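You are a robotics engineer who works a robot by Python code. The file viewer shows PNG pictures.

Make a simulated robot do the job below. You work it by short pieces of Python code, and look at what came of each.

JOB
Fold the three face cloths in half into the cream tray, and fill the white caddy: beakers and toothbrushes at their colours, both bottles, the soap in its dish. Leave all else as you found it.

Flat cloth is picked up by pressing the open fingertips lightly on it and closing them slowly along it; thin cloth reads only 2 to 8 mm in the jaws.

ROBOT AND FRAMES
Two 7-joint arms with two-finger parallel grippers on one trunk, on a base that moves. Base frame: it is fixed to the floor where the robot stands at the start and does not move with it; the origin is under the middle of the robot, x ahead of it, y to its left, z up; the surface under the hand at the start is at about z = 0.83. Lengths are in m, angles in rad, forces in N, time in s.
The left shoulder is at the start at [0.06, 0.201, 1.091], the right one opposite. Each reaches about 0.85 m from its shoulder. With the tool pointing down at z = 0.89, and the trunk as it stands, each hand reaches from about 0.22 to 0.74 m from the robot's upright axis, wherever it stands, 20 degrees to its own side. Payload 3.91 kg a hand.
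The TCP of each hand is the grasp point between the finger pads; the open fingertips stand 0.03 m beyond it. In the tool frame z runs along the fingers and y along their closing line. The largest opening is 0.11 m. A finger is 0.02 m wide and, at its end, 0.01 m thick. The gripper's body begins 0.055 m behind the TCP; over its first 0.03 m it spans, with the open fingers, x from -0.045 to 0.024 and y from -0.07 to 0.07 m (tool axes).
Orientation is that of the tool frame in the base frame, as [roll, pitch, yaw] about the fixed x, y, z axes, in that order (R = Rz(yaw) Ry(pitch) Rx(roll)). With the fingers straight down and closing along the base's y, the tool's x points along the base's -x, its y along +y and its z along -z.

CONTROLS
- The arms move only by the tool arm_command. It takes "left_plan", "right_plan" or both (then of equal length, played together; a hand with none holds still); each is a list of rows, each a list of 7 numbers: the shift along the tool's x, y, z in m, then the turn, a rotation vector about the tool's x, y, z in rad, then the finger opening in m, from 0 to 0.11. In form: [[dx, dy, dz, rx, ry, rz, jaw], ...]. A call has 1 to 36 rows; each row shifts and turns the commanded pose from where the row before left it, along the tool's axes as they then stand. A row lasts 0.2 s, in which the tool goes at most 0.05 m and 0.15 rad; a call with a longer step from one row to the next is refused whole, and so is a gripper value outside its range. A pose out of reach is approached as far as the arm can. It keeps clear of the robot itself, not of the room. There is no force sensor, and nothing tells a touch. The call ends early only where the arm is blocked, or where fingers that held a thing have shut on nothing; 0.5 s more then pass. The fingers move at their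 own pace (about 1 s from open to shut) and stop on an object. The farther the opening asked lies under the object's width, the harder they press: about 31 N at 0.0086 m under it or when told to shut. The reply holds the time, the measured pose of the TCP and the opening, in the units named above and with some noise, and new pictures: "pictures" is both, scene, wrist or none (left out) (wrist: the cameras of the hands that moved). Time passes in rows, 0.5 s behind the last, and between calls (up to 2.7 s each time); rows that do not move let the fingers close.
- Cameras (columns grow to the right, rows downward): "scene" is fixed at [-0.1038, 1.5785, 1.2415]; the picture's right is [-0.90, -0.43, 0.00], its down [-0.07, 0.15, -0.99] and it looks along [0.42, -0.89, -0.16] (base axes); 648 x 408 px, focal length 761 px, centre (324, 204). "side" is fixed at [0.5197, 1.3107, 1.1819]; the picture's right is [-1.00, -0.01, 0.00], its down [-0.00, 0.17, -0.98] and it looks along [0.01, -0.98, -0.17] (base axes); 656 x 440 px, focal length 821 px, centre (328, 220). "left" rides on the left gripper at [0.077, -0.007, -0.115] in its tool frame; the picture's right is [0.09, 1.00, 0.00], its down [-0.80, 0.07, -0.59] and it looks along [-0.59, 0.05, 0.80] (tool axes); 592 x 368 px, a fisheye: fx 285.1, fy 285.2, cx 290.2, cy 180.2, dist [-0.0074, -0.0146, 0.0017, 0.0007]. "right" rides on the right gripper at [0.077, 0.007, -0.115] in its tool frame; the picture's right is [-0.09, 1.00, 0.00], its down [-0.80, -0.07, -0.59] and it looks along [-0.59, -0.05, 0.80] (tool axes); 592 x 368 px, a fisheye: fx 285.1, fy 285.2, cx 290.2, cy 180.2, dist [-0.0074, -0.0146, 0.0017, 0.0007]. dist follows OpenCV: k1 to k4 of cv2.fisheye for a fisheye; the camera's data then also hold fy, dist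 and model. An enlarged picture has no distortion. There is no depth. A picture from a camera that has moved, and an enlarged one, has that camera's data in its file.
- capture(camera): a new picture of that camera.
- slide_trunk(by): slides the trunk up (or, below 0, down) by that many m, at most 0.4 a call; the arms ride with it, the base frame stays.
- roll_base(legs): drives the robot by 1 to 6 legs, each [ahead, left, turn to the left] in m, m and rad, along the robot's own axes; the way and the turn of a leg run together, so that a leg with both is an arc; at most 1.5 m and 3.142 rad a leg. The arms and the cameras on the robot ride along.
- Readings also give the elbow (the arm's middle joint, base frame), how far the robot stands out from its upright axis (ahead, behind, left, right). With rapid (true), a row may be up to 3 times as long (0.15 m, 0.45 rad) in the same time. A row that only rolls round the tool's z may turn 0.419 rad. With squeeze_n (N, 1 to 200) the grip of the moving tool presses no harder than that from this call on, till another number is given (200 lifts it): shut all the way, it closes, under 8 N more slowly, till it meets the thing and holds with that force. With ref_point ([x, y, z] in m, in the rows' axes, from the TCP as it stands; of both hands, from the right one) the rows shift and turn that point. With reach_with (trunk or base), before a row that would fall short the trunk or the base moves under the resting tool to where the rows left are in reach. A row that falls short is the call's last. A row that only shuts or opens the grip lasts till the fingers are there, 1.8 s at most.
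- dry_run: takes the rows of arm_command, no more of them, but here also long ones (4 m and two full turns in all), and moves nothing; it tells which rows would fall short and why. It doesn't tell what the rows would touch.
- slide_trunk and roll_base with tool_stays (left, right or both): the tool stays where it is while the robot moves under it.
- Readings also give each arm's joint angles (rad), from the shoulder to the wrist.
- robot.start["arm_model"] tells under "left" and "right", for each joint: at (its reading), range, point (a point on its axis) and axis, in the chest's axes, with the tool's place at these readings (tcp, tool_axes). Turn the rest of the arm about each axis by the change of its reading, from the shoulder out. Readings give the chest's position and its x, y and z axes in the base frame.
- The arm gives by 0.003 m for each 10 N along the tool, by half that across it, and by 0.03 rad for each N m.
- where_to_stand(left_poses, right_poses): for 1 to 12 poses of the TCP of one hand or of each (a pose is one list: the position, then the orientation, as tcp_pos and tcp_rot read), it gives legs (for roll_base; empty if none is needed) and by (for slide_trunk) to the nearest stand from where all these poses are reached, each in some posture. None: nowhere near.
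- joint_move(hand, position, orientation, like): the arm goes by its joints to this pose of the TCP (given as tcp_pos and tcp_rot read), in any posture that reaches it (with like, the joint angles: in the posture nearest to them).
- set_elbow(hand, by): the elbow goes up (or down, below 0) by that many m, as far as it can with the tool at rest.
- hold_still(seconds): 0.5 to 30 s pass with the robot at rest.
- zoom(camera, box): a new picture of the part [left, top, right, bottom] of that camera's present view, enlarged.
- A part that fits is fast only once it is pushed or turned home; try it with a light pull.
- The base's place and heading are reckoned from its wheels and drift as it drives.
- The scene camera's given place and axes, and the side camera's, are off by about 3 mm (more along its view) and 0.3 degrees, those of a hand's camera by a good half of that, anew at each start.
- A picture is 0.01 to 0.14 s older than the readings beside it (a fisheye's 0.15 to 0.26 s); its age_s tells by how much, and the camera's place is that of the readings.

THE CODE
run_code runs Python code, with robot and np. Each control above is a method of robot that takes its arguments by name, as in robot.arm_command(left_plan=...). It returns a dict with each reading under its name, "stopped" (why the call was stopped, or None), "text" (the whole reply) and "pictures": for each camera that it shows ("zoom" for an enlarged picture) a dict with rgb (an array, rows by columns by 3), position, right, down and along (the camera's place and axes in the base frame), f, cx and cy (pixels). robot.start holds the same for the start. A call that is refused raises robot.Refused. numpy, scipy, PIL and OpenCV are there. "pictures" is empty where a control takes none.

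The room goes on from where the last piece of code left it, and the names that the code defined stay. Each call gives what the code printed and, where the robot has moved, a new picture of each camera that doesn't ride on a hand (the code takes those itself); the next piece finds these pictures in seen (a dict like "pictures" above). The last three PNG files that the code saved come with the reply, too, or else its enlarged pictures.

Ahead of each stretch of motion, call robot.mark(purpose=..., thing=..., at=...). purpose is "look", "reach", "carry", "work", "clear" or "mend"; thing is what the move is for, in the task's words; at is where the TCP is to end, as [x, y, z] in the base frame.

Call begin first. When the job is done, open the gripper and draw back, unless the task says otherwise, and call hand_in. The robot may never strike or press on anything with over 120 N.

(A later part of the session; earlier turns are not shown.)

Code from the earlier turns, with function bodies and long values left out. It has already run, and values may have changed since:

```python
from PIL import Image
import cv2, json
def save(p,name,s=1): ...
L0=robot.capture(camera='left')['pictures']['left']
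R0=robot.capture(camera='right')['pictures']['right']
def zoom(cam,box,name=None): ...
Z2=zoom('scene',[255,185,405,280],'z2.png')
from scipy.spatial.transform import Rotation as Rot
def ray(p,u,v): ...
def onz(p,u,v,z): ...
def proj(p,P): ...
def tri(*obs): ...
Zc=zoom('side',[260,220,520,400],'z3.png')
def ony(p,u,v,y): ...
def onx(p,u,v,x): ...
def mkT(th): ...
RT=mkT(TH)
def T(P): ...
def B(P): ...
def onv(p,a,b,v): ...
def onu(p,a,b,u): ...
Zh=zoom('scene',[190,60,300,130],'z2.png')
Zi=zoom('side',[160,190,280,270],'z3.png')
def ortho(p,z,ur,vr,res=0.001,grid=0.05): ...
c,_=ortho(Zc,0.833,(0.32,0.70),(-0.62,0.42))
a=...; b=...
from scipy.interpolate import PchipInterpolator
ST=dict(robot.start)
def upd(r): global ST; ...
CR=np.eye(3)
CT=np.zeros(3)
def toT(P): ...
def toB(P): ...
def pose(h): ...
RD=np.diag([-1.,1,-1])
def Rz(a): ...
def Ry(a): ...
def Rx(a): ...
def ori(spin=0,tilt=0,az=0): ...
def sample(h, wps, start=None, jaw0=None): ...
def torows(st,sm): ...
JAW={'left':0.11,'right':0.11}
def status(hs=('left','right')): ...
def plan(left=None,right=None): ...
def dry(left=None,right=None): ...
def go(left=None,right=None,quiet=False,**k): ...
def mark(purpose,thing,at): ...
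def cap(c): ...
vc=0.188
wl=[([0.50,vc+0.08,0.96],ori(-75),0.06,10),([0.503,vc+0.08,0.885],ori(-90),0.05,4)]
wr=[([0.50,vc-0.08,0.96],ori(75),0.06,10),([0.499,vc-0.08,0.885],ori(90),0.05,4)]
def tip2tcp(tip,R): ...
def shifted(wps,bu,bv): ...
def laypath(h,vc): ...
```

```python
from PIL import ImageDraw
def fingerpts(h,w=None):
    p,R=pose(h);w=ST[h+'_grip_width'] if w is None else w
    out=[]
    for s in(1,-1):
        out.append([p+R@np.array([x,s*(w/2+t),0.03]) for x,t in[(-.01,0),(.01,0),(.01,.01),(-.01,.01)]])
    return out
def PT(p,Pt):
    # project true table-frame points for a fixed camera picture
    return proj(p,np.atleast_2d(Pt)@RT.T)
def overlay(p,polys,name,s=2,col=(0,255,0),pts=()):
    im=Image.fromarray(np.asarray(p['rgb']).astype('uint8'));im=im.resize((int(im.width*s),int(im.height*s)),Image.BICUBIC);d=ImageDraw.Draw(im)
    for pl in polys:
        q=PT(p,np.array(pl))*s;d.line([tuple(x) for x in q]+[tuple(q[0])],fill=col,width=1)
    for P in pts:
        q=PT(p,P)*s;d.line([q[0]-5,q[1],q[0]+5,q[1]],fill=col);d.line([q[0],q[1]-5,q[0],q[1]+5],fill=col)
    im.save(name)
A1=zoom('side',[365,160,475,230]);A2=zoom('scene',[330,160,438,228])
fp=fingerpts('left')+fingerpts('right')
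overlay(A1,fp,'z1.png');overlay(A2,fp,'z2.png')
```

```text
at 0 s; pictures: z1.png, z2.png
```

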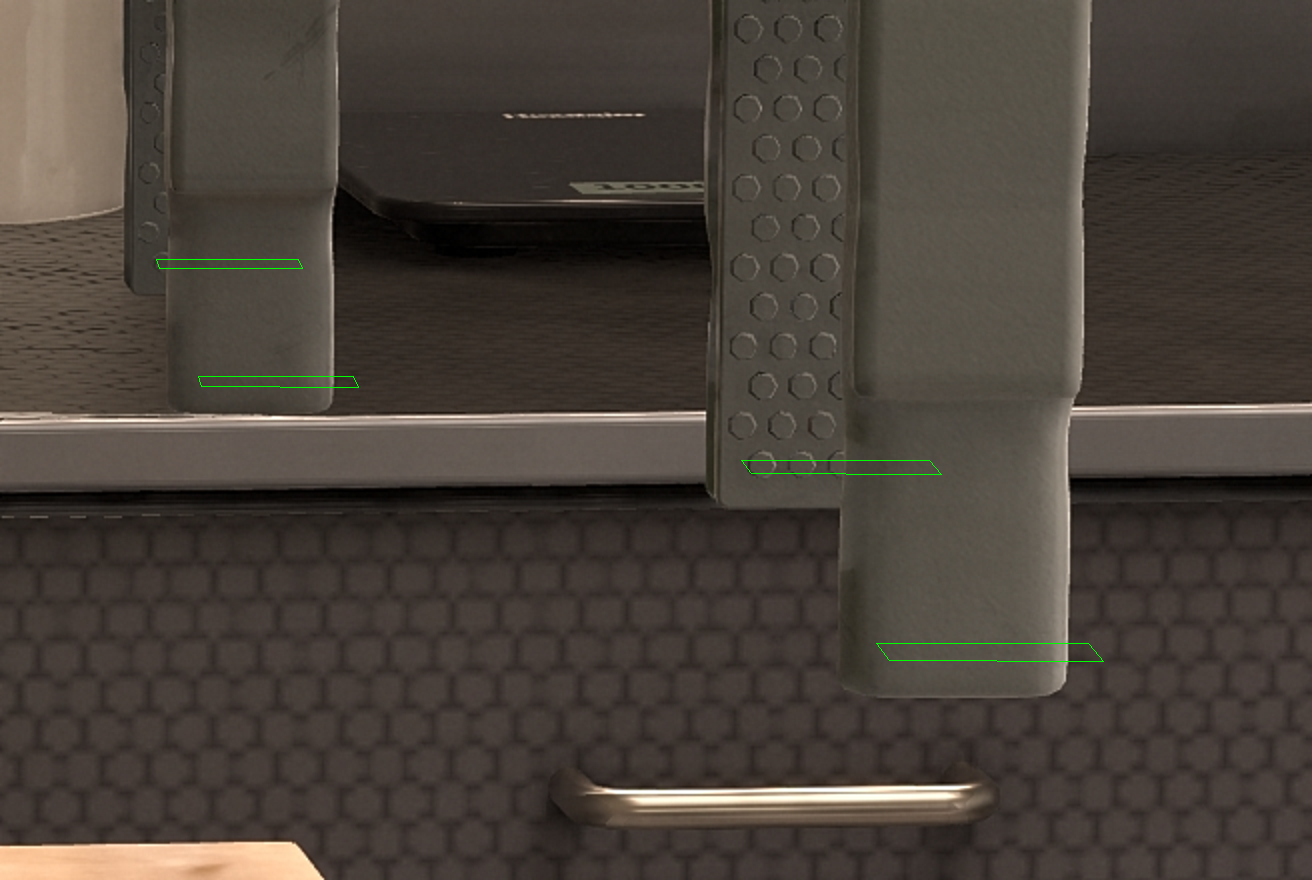

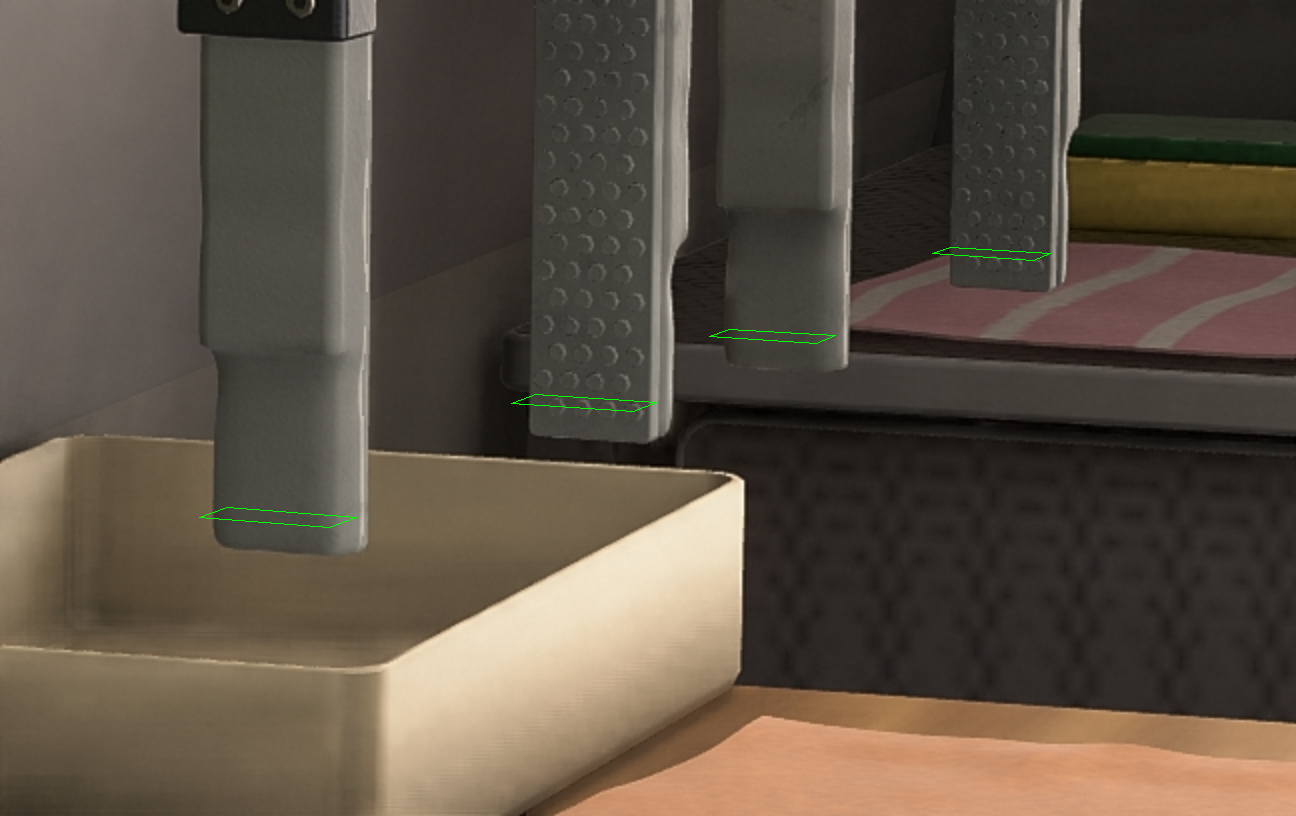

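```python
mark('reach','white face cloth',[0.503,vc+0.08,0.885])
r=go(wl,wr)
L1=cap('left');R1=cap('right')
A3=zoom('side',[300,300,410,374]);A4=zoom('scene',[295,250,403,318])
fp=fingerpts('left')+fingerpts('right')
overlay(A3,fp,'z1.png');overlay(A4,fp,'z2.png')
Image.fromarray(np.vstack([L1['rgb'],R1['rgb']]).astype('uint8')).resize((888,1104),Image.LANCZOS).save('z3.png')
```

```text
left [0.5019 0.2668 0.8858] z [ 0.     0.003 -1.   ] y [ 1.    -0.002  0.   ] grip 0.0499 q [0.314, 0.682, 0.119, 1.703, -0.621, 0.775, -1.262] elbow [0.291 0.33  1.315]
right [0.498  0.1071 0.8862] z [ 0.002 -0.    -1.   ] y [-1.     0.    -0.002] grip 0.0499 q [-0.552, 1.257, 0.201, 1.133, -0.552, 1.051, -0.67] elbow [ 0.326 -0.106  1.247]
base [0.0007, -0.0035, -0.002] chest [0.0026, 0.0013, 1.091] t 4.2
at 4 s; pictures: scene, side, z1.png, z2.png, z3.png
```

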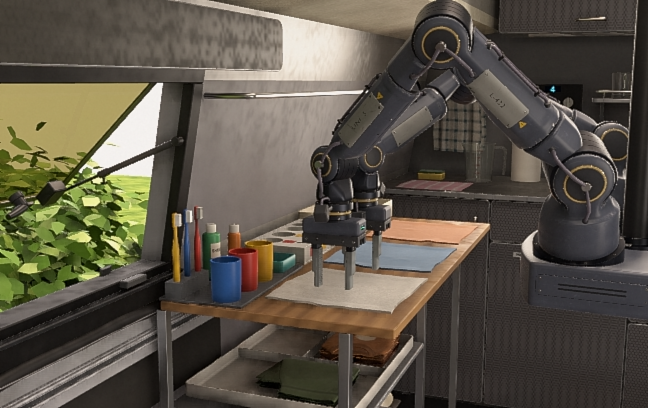

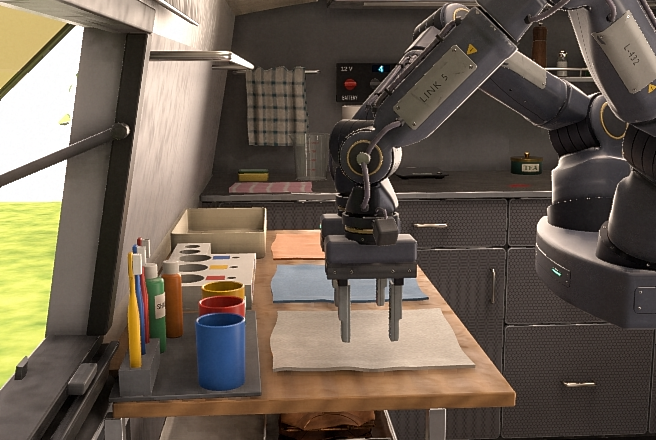

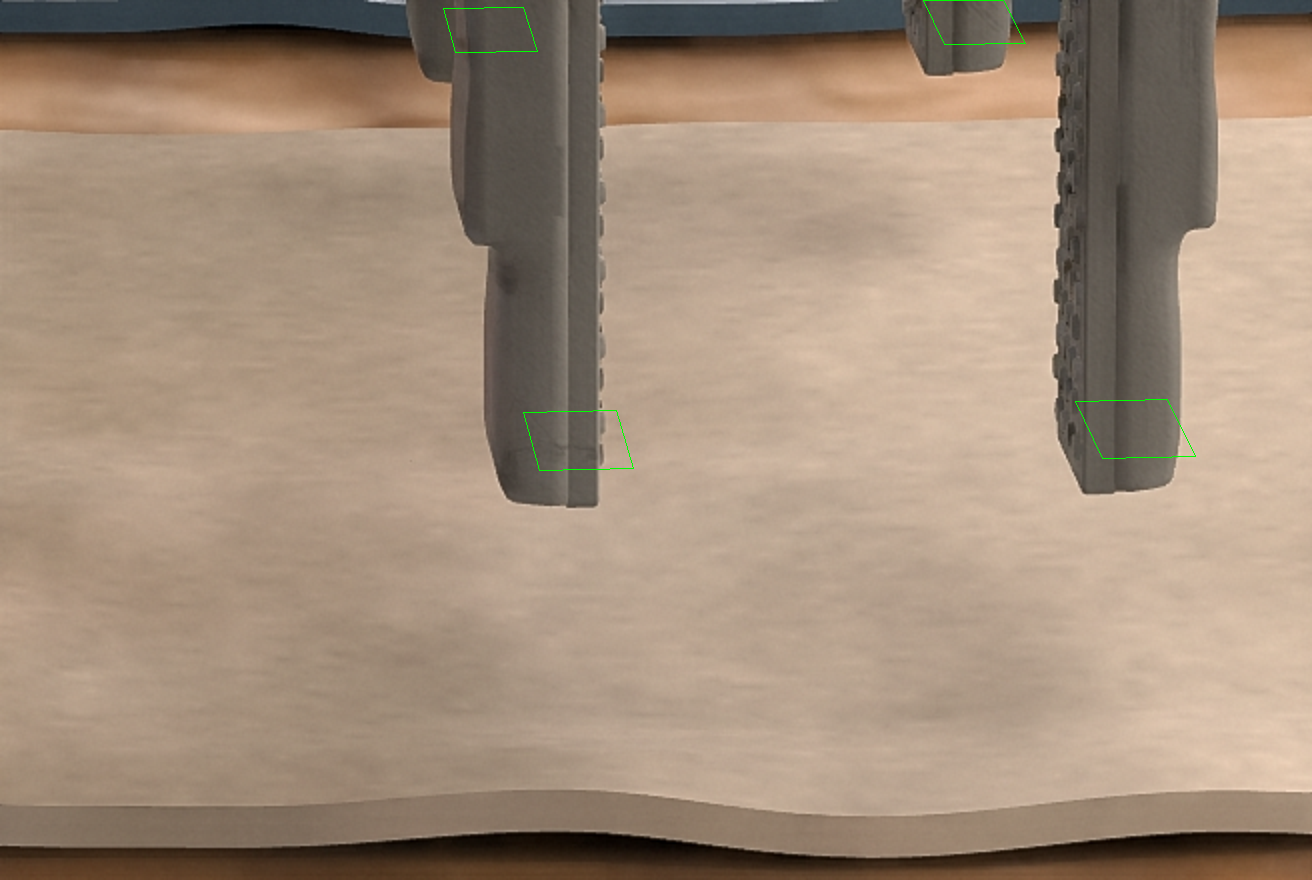

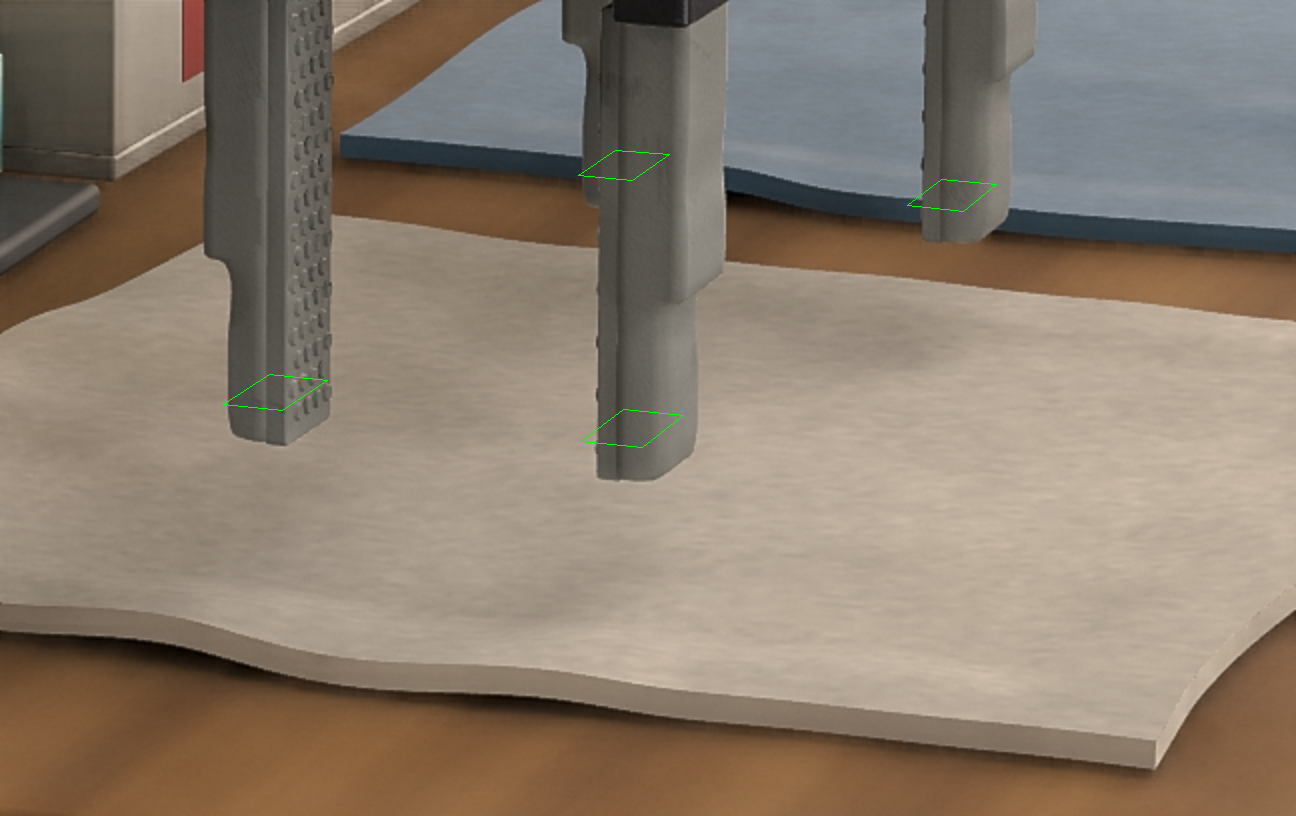

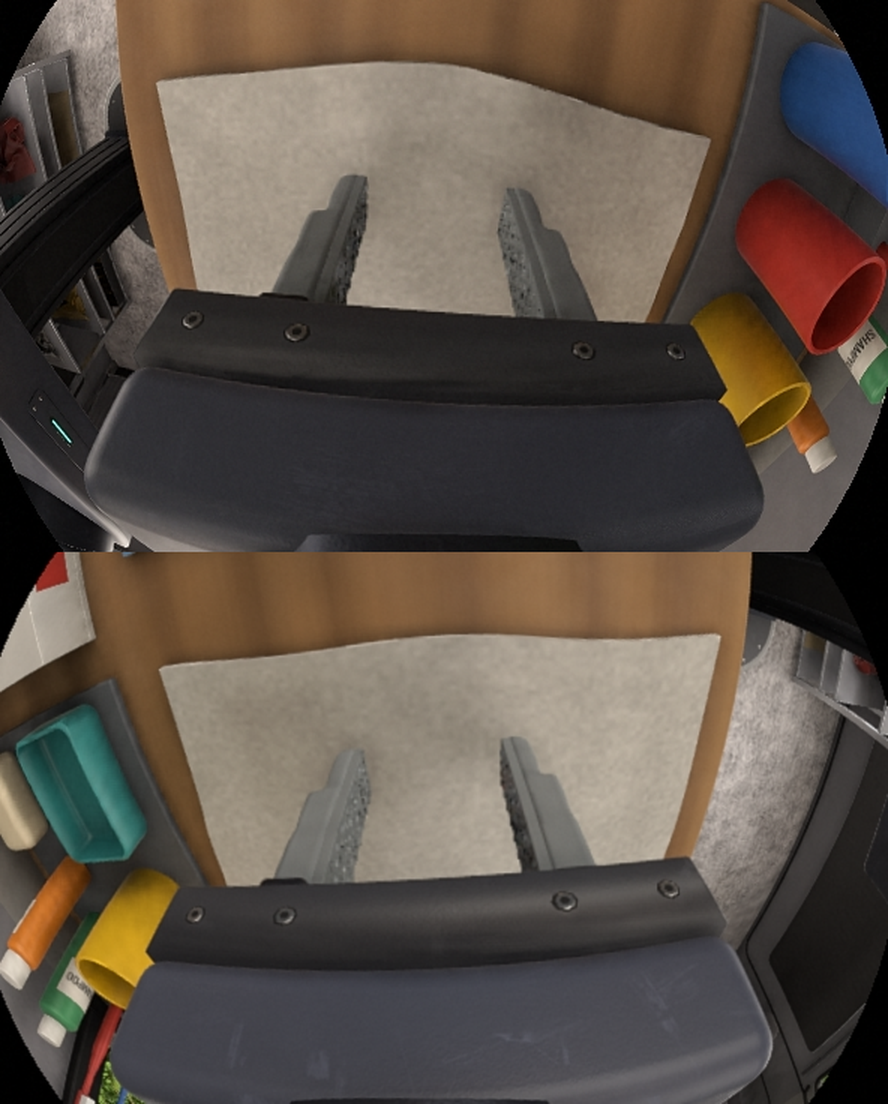

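```python
for nm,obs in dict(NL=[(L1,158/1.5,82/1.5),(L0,594/2,43/2),(R0,1060/2,29/2)],FL=[(L1,709/1.5,139/1.5),(L0,580/2,385/2),(R0,1018/2,325/2)],FR=[(R1,161/1.5,115/1.5),(R0,370,180)],NR=[(R1,720/1.5,83/1.5),(L0,107,37)]).items():
    P,e=tri(*obs);print(nm,T(P),e,T(onz(*obs[0],0.836)))
P,e=tri((L1,158/1.5,82/1.5),(A4,1156/2,740/2));print(T(P),e)
a,_=ortho(L1,0.836,(0.33,0.68),(0.0,0.38),0.0006);b,_=ortho(R1,0.836,(0.33,0.68),(0.0,0.38),0.0006)
Image.fromarray(np.hstack([a,b])).save('o.png')
# fingertip observations (true table point, picture, pixel) for later camera calibration
def tipcorner(h,s,x):
    p,R=pose(h);return p+R@np.array([x,s*ST[h+'_grip_width']/2,0.03])
CAL=[]
CAL+=[(tipcorner('left',1,.0105),A3,598/2,506/2),(tipcorner('left',-1,.0105),A3,1084/2,493/2),(tipcorner('right',1,-.0105),A3,926/2,75/2)]
CAL+=[(tipcorner('left',1,.0105),A4,286/2,444/2),(tipcorner('left',-1,.0105),A4,597/2,478/2),(tipcorner('right',1,-.0105),A4,923/2,240/2)]
for P,p,a,b in CAL: print(PT(p,P)-[a,b])
```

```text
NL [0.3767 0.3135 0.8345] [0.0006, 0.0026, 0.0029] [0.3772 0.3142 0.836 ]
FL [0.6229 0.3078 0.8372] [0.0009, 0.0023, 0.0017] [0.6244 0.3083 0.836 ]
FR [0.6186 0.0551 0.835 ] [0.0009, 0.0009] [0.6166 0.0551 0.836 ]
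NR [0.3658 0.0617 0.8321] [0.0, 0.0] [0.3687 0.0611 0.836 ]
[0.3734 0.3134 0.8299] [0.0005, 0.0005]
[ 18.1309 -18.1163]
[  9.4344 -16.4036]
[  9.5028 -14.6518]
[ -2.151  -16.1188]
[ -8.3178 -17.9289]
[ -8.0885 -16.6906]
at 4 s; pictures: o.png
```

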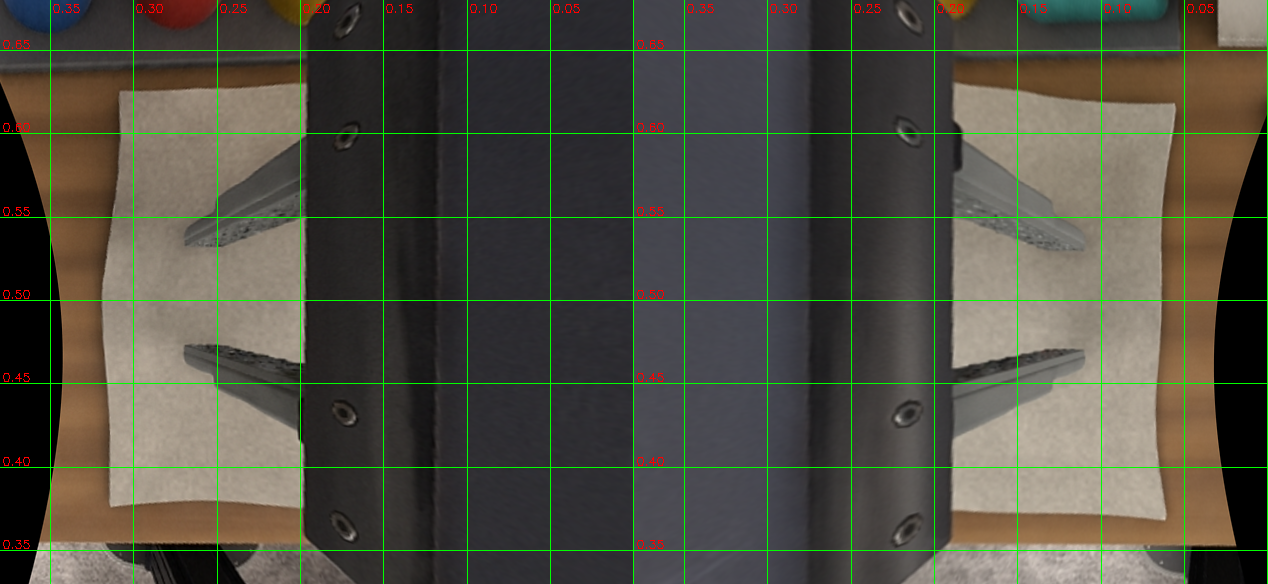

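```python
mark('reach','white face cloth',[0.502,vc+0.08,0.861])
r=go([([0.502,vc+0.079,0.866],ori(-90),0.05,2),([0.502,vc+0.079,0.861],ori(-90),0.05,2)],[([0.497,vc-0.081,0.866],ori(90),0.05,2),([0.497,vc-0.081,0.861],ori(90),0.05,2)])
A3=zoom('side',[300,300,410,374])
fp=fingerpts('left')+fingerpts('right')
overlay(A3,fp,'z1.png')
```

```text
left [0.5022 0.2675 0.8638] z [ 0.004 -0.005 -1.   ] y [ 1.    -0.002  0.004] grip 0.0499 q [0.328, 0.733, 0.106, 1.696, -0.635, 0.724, -1.26] elbow [0.302 0.332 1.303]
right [0.4969 0.1077 0.8637] z [ 0.002  0.002 -1.   ] y [-1.     0.    -0.002] grip 0.0499 q [-0.545, 1.299, 0.19, 1.129, -0.56, 1.009, -0.665] elbow [ 0.331 -0.101  1.235]
base [0.0007, -0.0035, -0.002] chest [0.0017, 0.001, 1.0912] t 5.3
at 5 s; pictures: scene, side, z1.png
```

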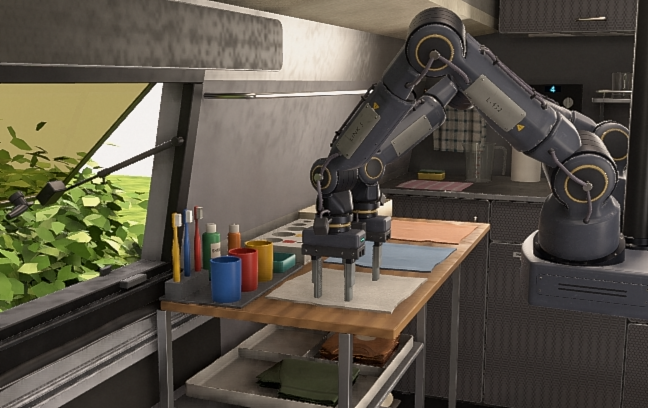

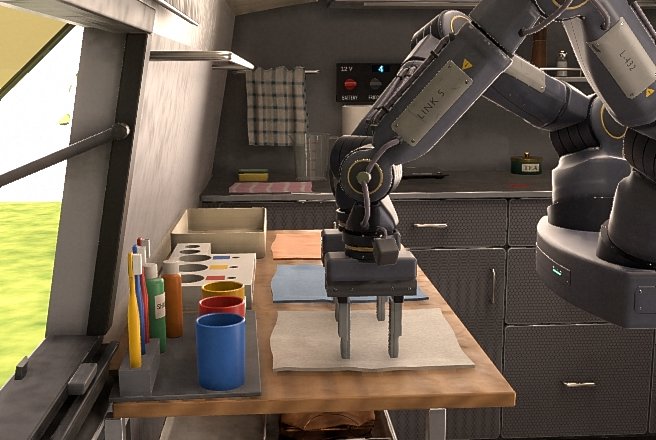

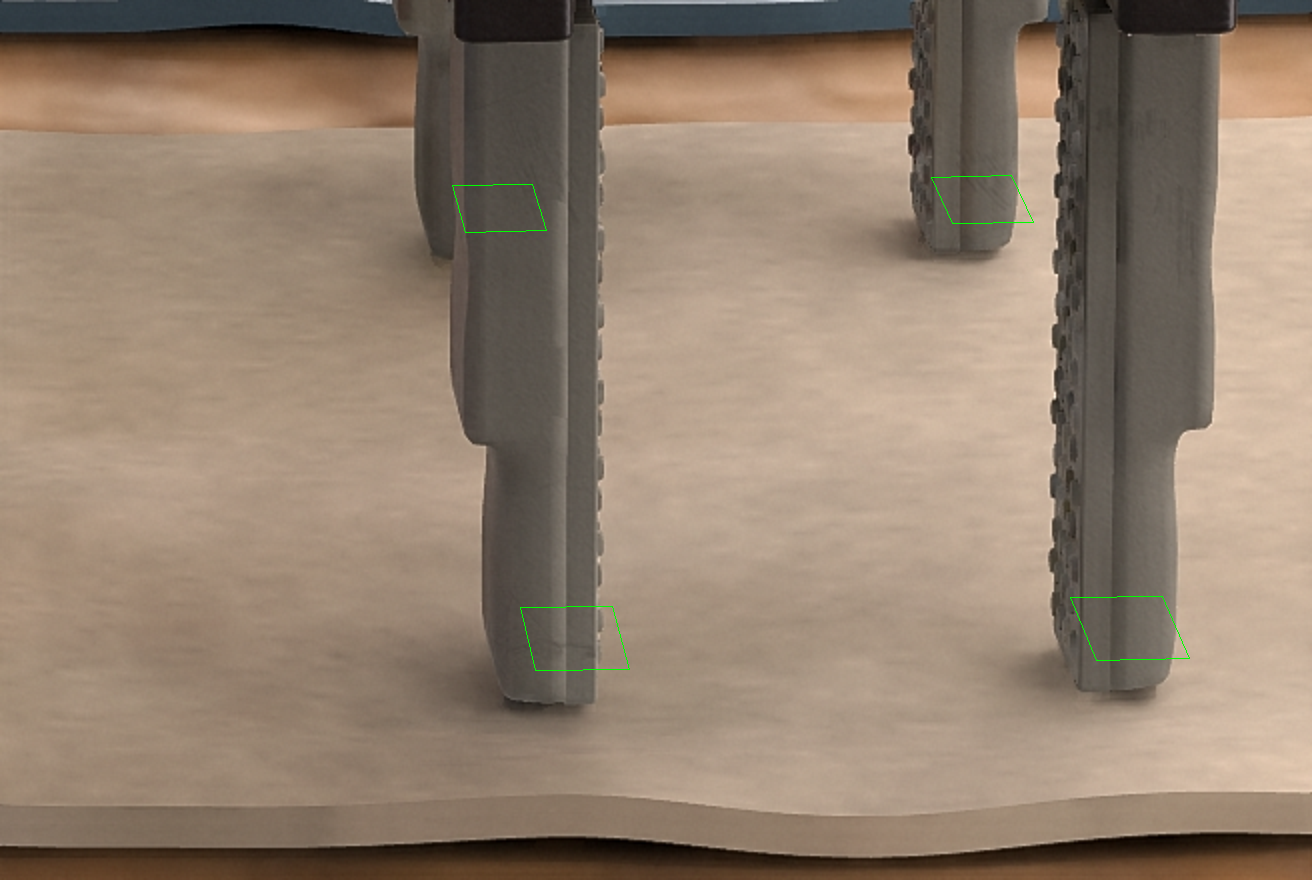

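```python
def grip(js,hands=('left','right'),**k):
    rows=[[0,0,0,0,0,0,float(j)] for j in js]
    r=upd(robot.arm_command(**{h+'_plan':rows for h in hands},**k))
    for h in hands: JAW[h]=float(js[-1])
    if r['stopped']: print('STOPPED',r['stopped'],r['text'])
    status(hands);return r
def stack(ps,name,s=1.5):
    im=Image.fromarray(np.vstack([p['rgb'] for p in ps]).astype('uint8'));im.resize((int(im.width*s),int(im.height*s)),Image.LANCZOS).save(name)
r=grip([0.044,0.038,0.032,0.026,0.020,0.014,0.007,0.0])
A3=zoom('side',[260,270,490,400],'z1.png')
stack([cap('left'),cap('right')],'z2.png')
```

```text
left [0.5025 0.2671 0.8641] z [ 0.006  0.002 -1.   ] y [1.    0.002 0.006] grip 0.0082 q [0.319, 0.731, 0.099, 1.7, -0.641, 0.723, -1.248] elbow [0.302 0.33  1.303]
right [0.4969 0.1076 0.8636] z [-0.004  0.004 -1.   ] y [-1.    -0.002  0.004] grip 0.0042 q [-0.541, 1.299, 0.194, 1.126, -0.557, 1.014, -0.672] elbow [ 0.332 -0.103  1.234]
base [0.0007, -0.0035, -0.002] chest [0.0018, 0.0011, 1.0911] t 13.7
at 14 s; pictures: scene, side, z1.png, z2.png
```

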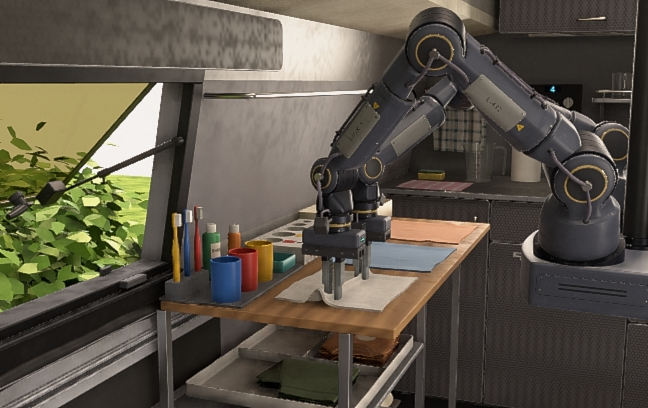

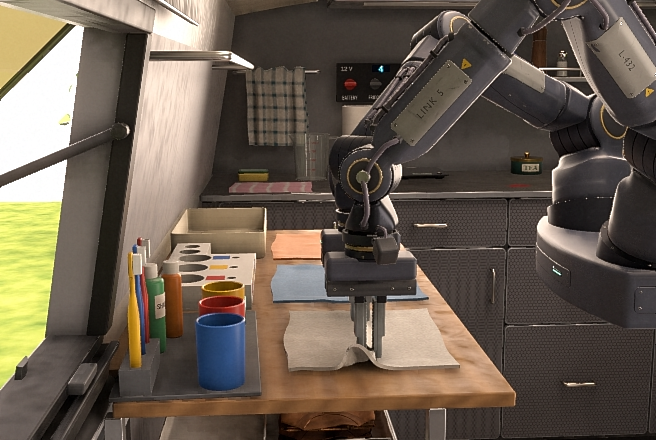

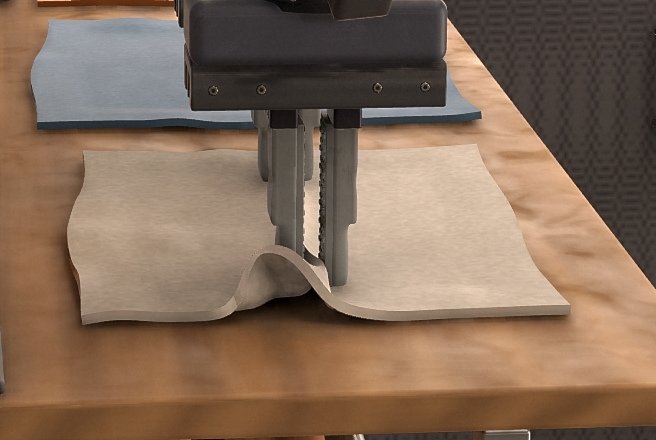

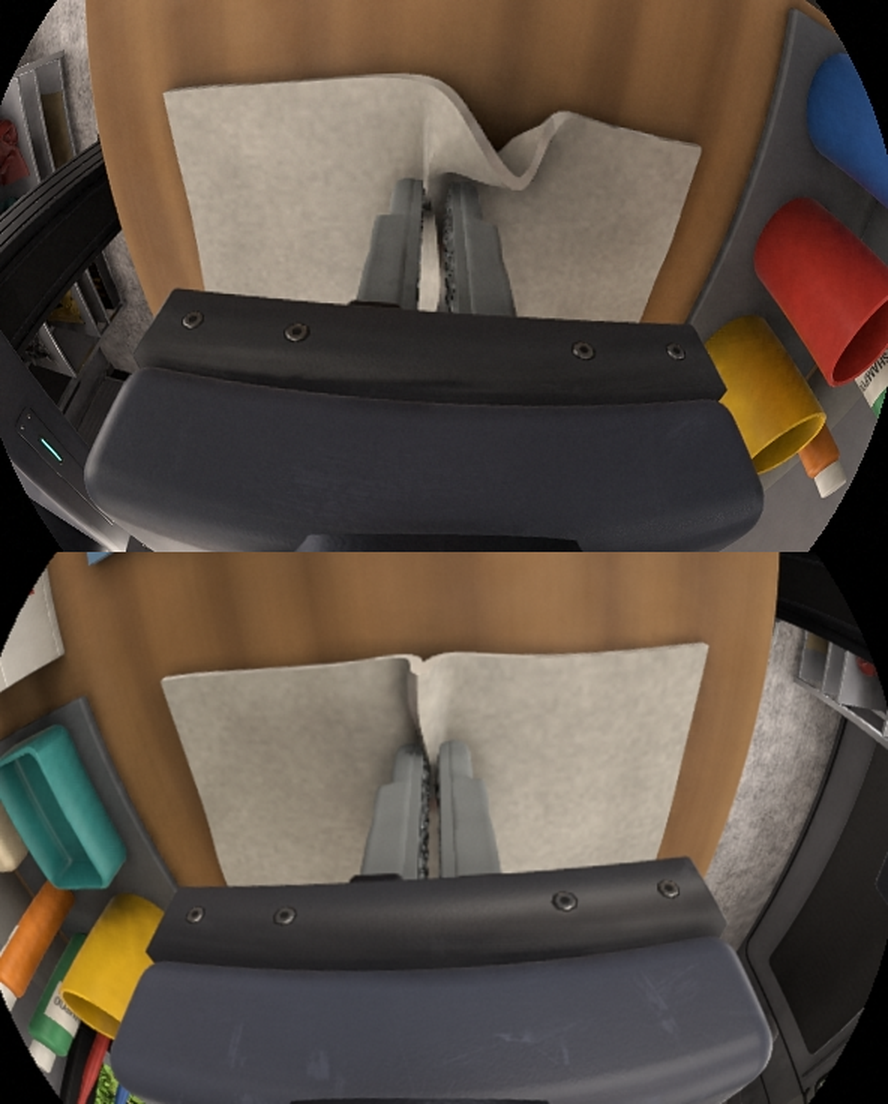

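```python
mark('work','white face cloth',[0.50,vc+0.079,1.0])
r=go([([0.502,vc+0.079,0.90],ori(-90),0,3),([0.502,vc+0.079,1.01],ori(-90),0,5)],[([0.498,vc-0.081,0.90],ori(90),0,3),([0.502,vc-0.081,1.01],ori(90),0,5)])
A3=zoom('side',[260,200,490,380],'z1.png');A4=zoom('scene',[250,180,450,320],'z2.png')
stack([cap('left'),cap('right')],'z3.png')
```

```text
left [0.503  0.268  1.0077] z [-0.004 -0.002 -1.   ] y [ 1.     0.002 -0.004] grip 0.0042 q [0.283, 0.461, 0.199, 1.623, -0.497, 1.082, -1.351] elbow [0.233 0.327 1.361]
right [0.5015 0.1081 1.0071] z [-0.002 -0.007 -1.   ] y [-1.    -0.002  0.002] grip 0.0042 q [-0.602, 1.101, 0.239, 1.025, -0.492, 1.316, -0.721] elbow [ 0.3   -0.119  1.293]
base [0.0007, -0.0035, -0.002] chest [0.0026, 0.0014, 1.091] t 15.8
at 16 s; pictures: scene, side, z1.png, z2.png, z3.png
```

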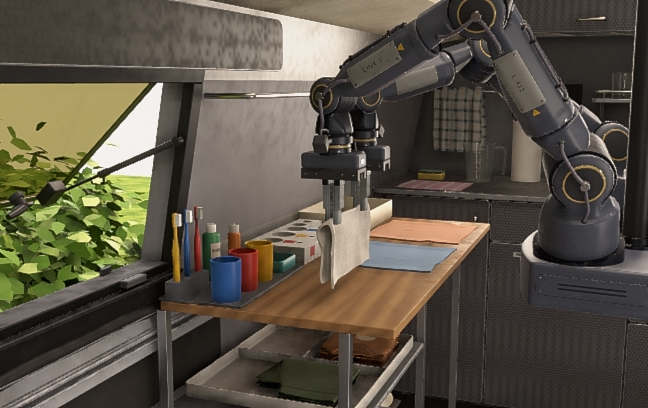

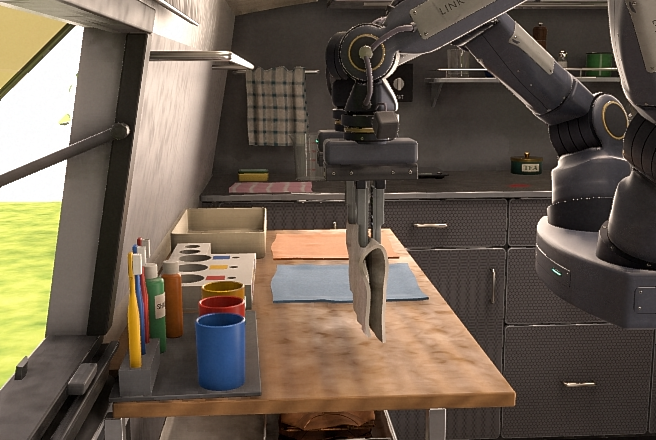

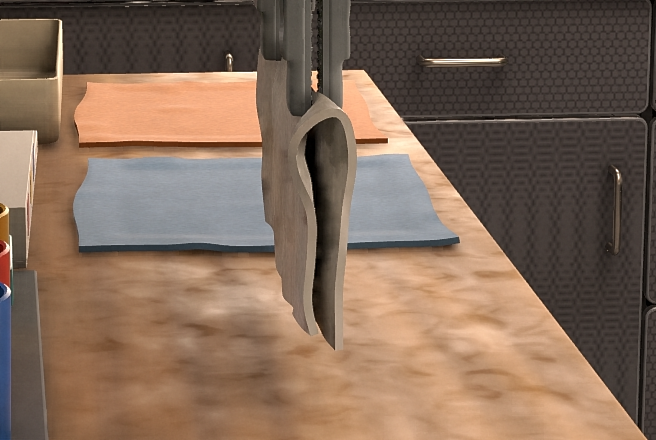

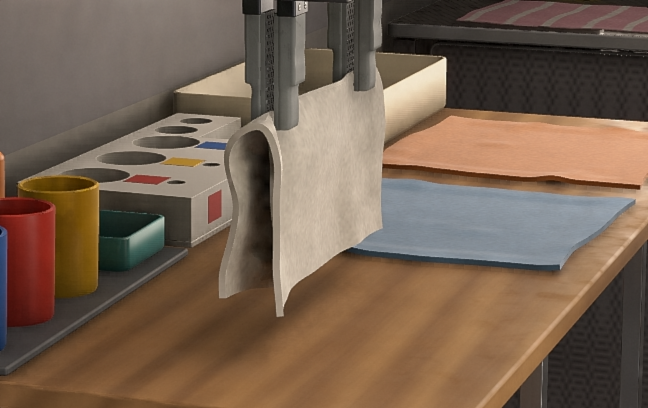

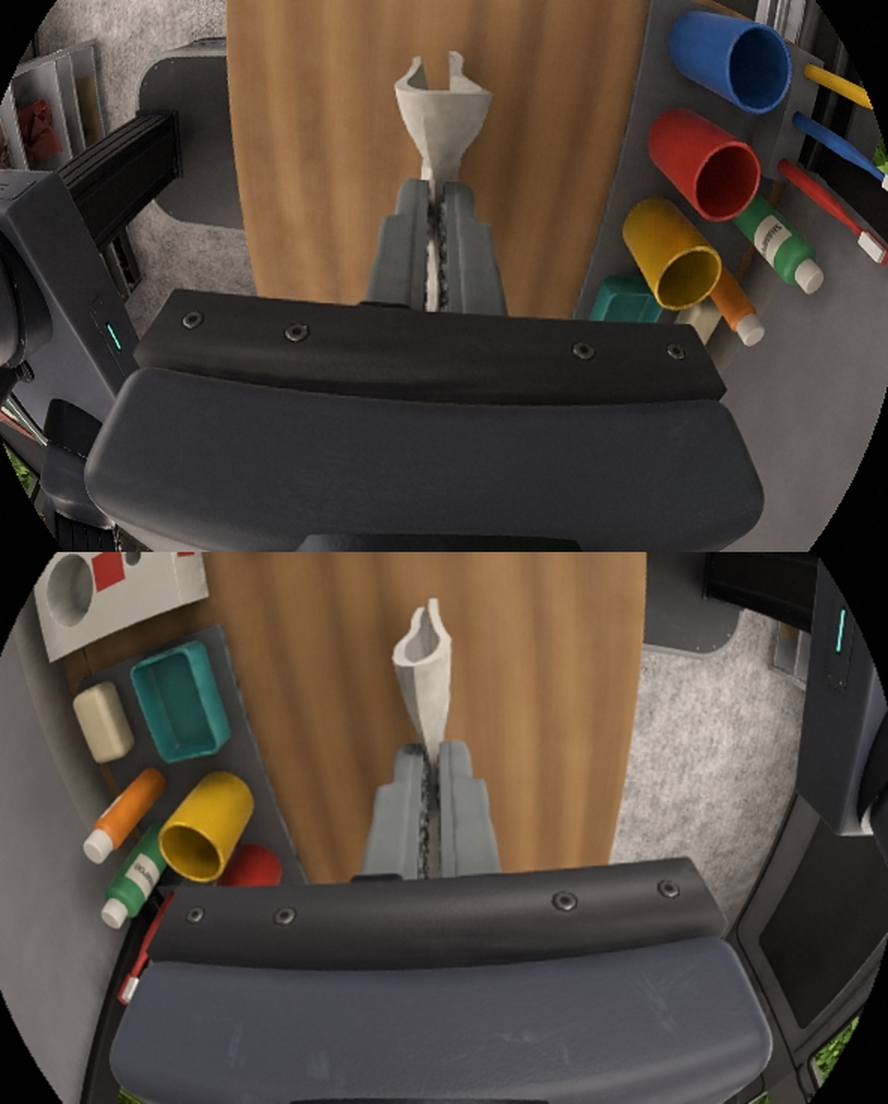

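```python
L2=cap('left');R2=cap('right')
ZL2=zoom('left',[380,0,592,240]);ZR2=zoom('right',[0,0,212,290])
A5=zoom('side',[320,205,430,279]);A6=zoom('scene',[295,170,403,238])
fp=fingerpts('left')+fingerpts('right');POSE2={h:pose(h) for h in('left','right')}
mark('carry','white face cloth',[0.53,-0.11,1.007])
r=upd(robot.roll_base(legs=[[0.028,-0.42,0.084]]))
print(r['text']);status()
A3=zoom('side',[260,200,490,380],'z1.png')
L3=cap('left');R3=cap('right');stack([L3,R3],'z3.png')
```

```text
time: 20.5
left_tcp_pos: [0.5025, -0.0681, 1.0079]
left_tcp_rot: [-3.136, 0.002, 1.728]
left_grip_width: 0.0042
left_joint angles: [0.284, 0.461, 0.201, 1.625, -0.497, 1.082, -1.356]
left_elbow: [0.226, -0.051, 1.3611]
right_tcp_pos: [0.5273, -0.2263, 1.0076]
right_tcp_rot: [3.14, -0.003, -1.414]
right_grip_width: 0.004
right_joint angles: [-0.6, 1.101, 0.239, 1.025, -0.492, 1.316, -0.719]
right_elbow: [0.364, -0.48, 1.293]
trunk travel left (down, up): [-0.535, 0.055]
robot x, y, heading: [0.0459, -0.4095, 0.078]
stands out: [0.55, 0.29, 0.41, 0.3]
chest position: [0.0511, -0.4109, 1.091]
chest axes: [[0.9971, 0.0766, -0.0023], [-0.0766, 0.9971, 0.0007], [0.0023, -0.0006, 1.0]]
left [ 0.4952 -0.109   1.0079] z [-0.005 -0.002 -1.   ] y [ 0.997  0.075 -0.006] grip 0.0042 q [0.284, 0.461, 0.201, 1.625, -0.497, 1.082, -1.356] elbow [ 0.221 -0.069  1.361]
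right [ 0.507  -0.2687  1.0076] z [-0.001 -0.003 -1.   ] y [-0.997 -0.075  0.002] grip 0.004 q [-0.6, 1.101, 0.239, 1.025, -0.492, 1.316, -0.719] elbow [ 0.323 -0.508  1.293]
base [0.0459, -0.4095, 0.078] chest [0.0511, -0.4109, 1.091] t 20.5
at 21 s; pictures: scene, side, z1.png, z3.png
```

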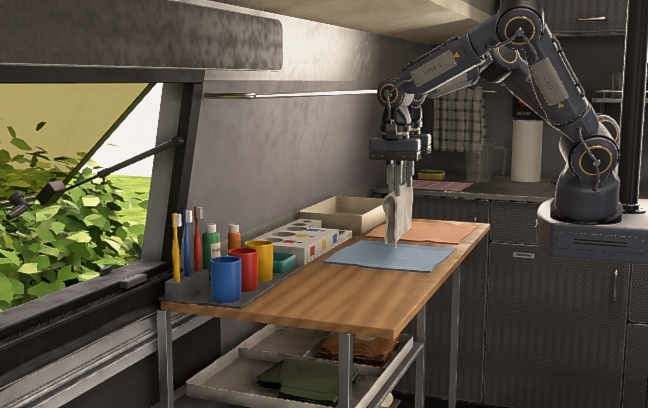

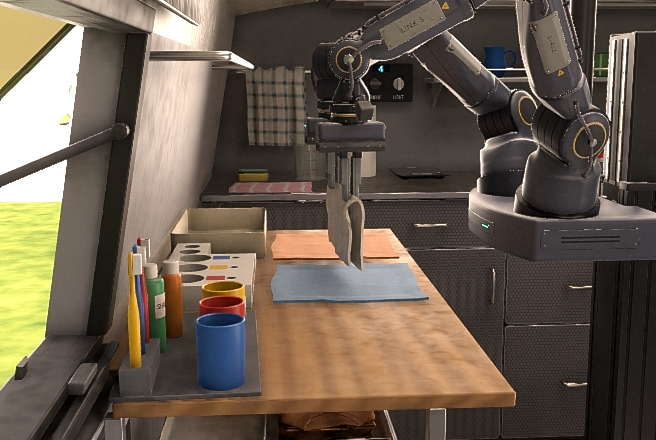

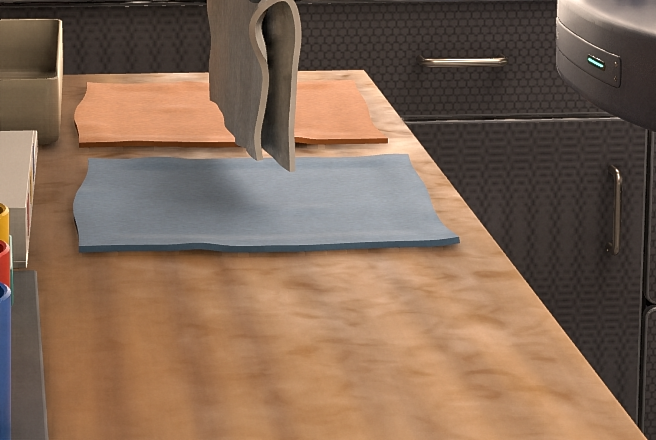

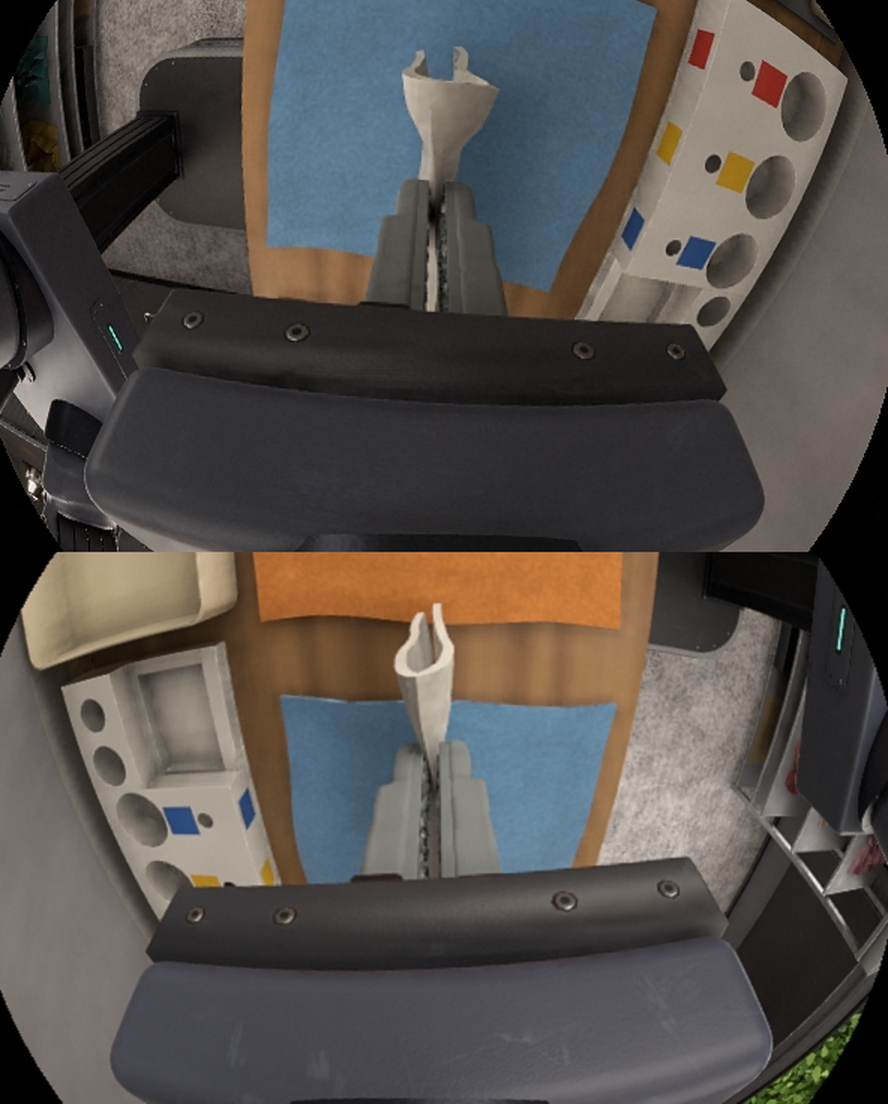

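```python
z=0.8345
print('L3 blue FL',T(onz(L3,657/1.5,8/1.5,z)),'NR',T(onz(L3,268/1.5,247/1.5,z)),'FR',T(onz(L3,549/1.5,292/1.5,z)))
print('R3 blue FR',T(onz(R3,281/1.5,144/1.5,z)),'NR',T(onz(R3,616/1.5,152/1.5,z)),'orange FL',T(onz(R3,260/1.5,69/1.5,z)),'NL',T(onz(R3,620/1.5,76/1.5,z)))
print('R0 blue NL',T(onz(R0,619/2,10/2,z)),'FL',T(onz(R0,659/2,377/2,z)),'NR',T(onz(R0,220/2,109/2,z)),'orange NL',T(onz(R0,164/2,148/2,z)))
print('L0 blue NL',T(onz(L0,155/2,101/2,z)),'FL',T(onz(L0,227/2,376/2,z)),'FR',T(onz(L0,68/2,366/2,z)))
A7=zoom('side',[290,150,400,224]);A8=zoom('scene',[345,150,453,218])
fp=fingerpts('left')+fingerpts('right')
overlay(A7,fp,'z1.png');overlay(A8,fp,'z2.png')
```

```text
L3 blue FL [0.6297 0.0064 0.8345] NR [ 0.3722 -0.2388  0.8345] FR [ 0.6202 -0.2463  0.8345]
R3 blue FR [ 0.6196 -0.247   0.8345] NR [ 0.3716 -0.239   0.8345] orange FL [ 0.6273 -0.3051  0.8345] NL [ 0.377  -0.2976  0.8345]
R0 blue NL [0.3772 0.0018 0.8345] FL [ 0.6251 -0.0045  0.8345] NR [ 0.3685 -0.2479  0.8345] orange NL [ 0.376  -0.3061  0.8345]
L0 blue NL [0.373  0.0045 0.8345] FL [ 0.6179 -0.0042  0.8345] FR [ 0.6097 -0.2451  0.8345]
at 22 s; pictures: z1.png, z2.png
```

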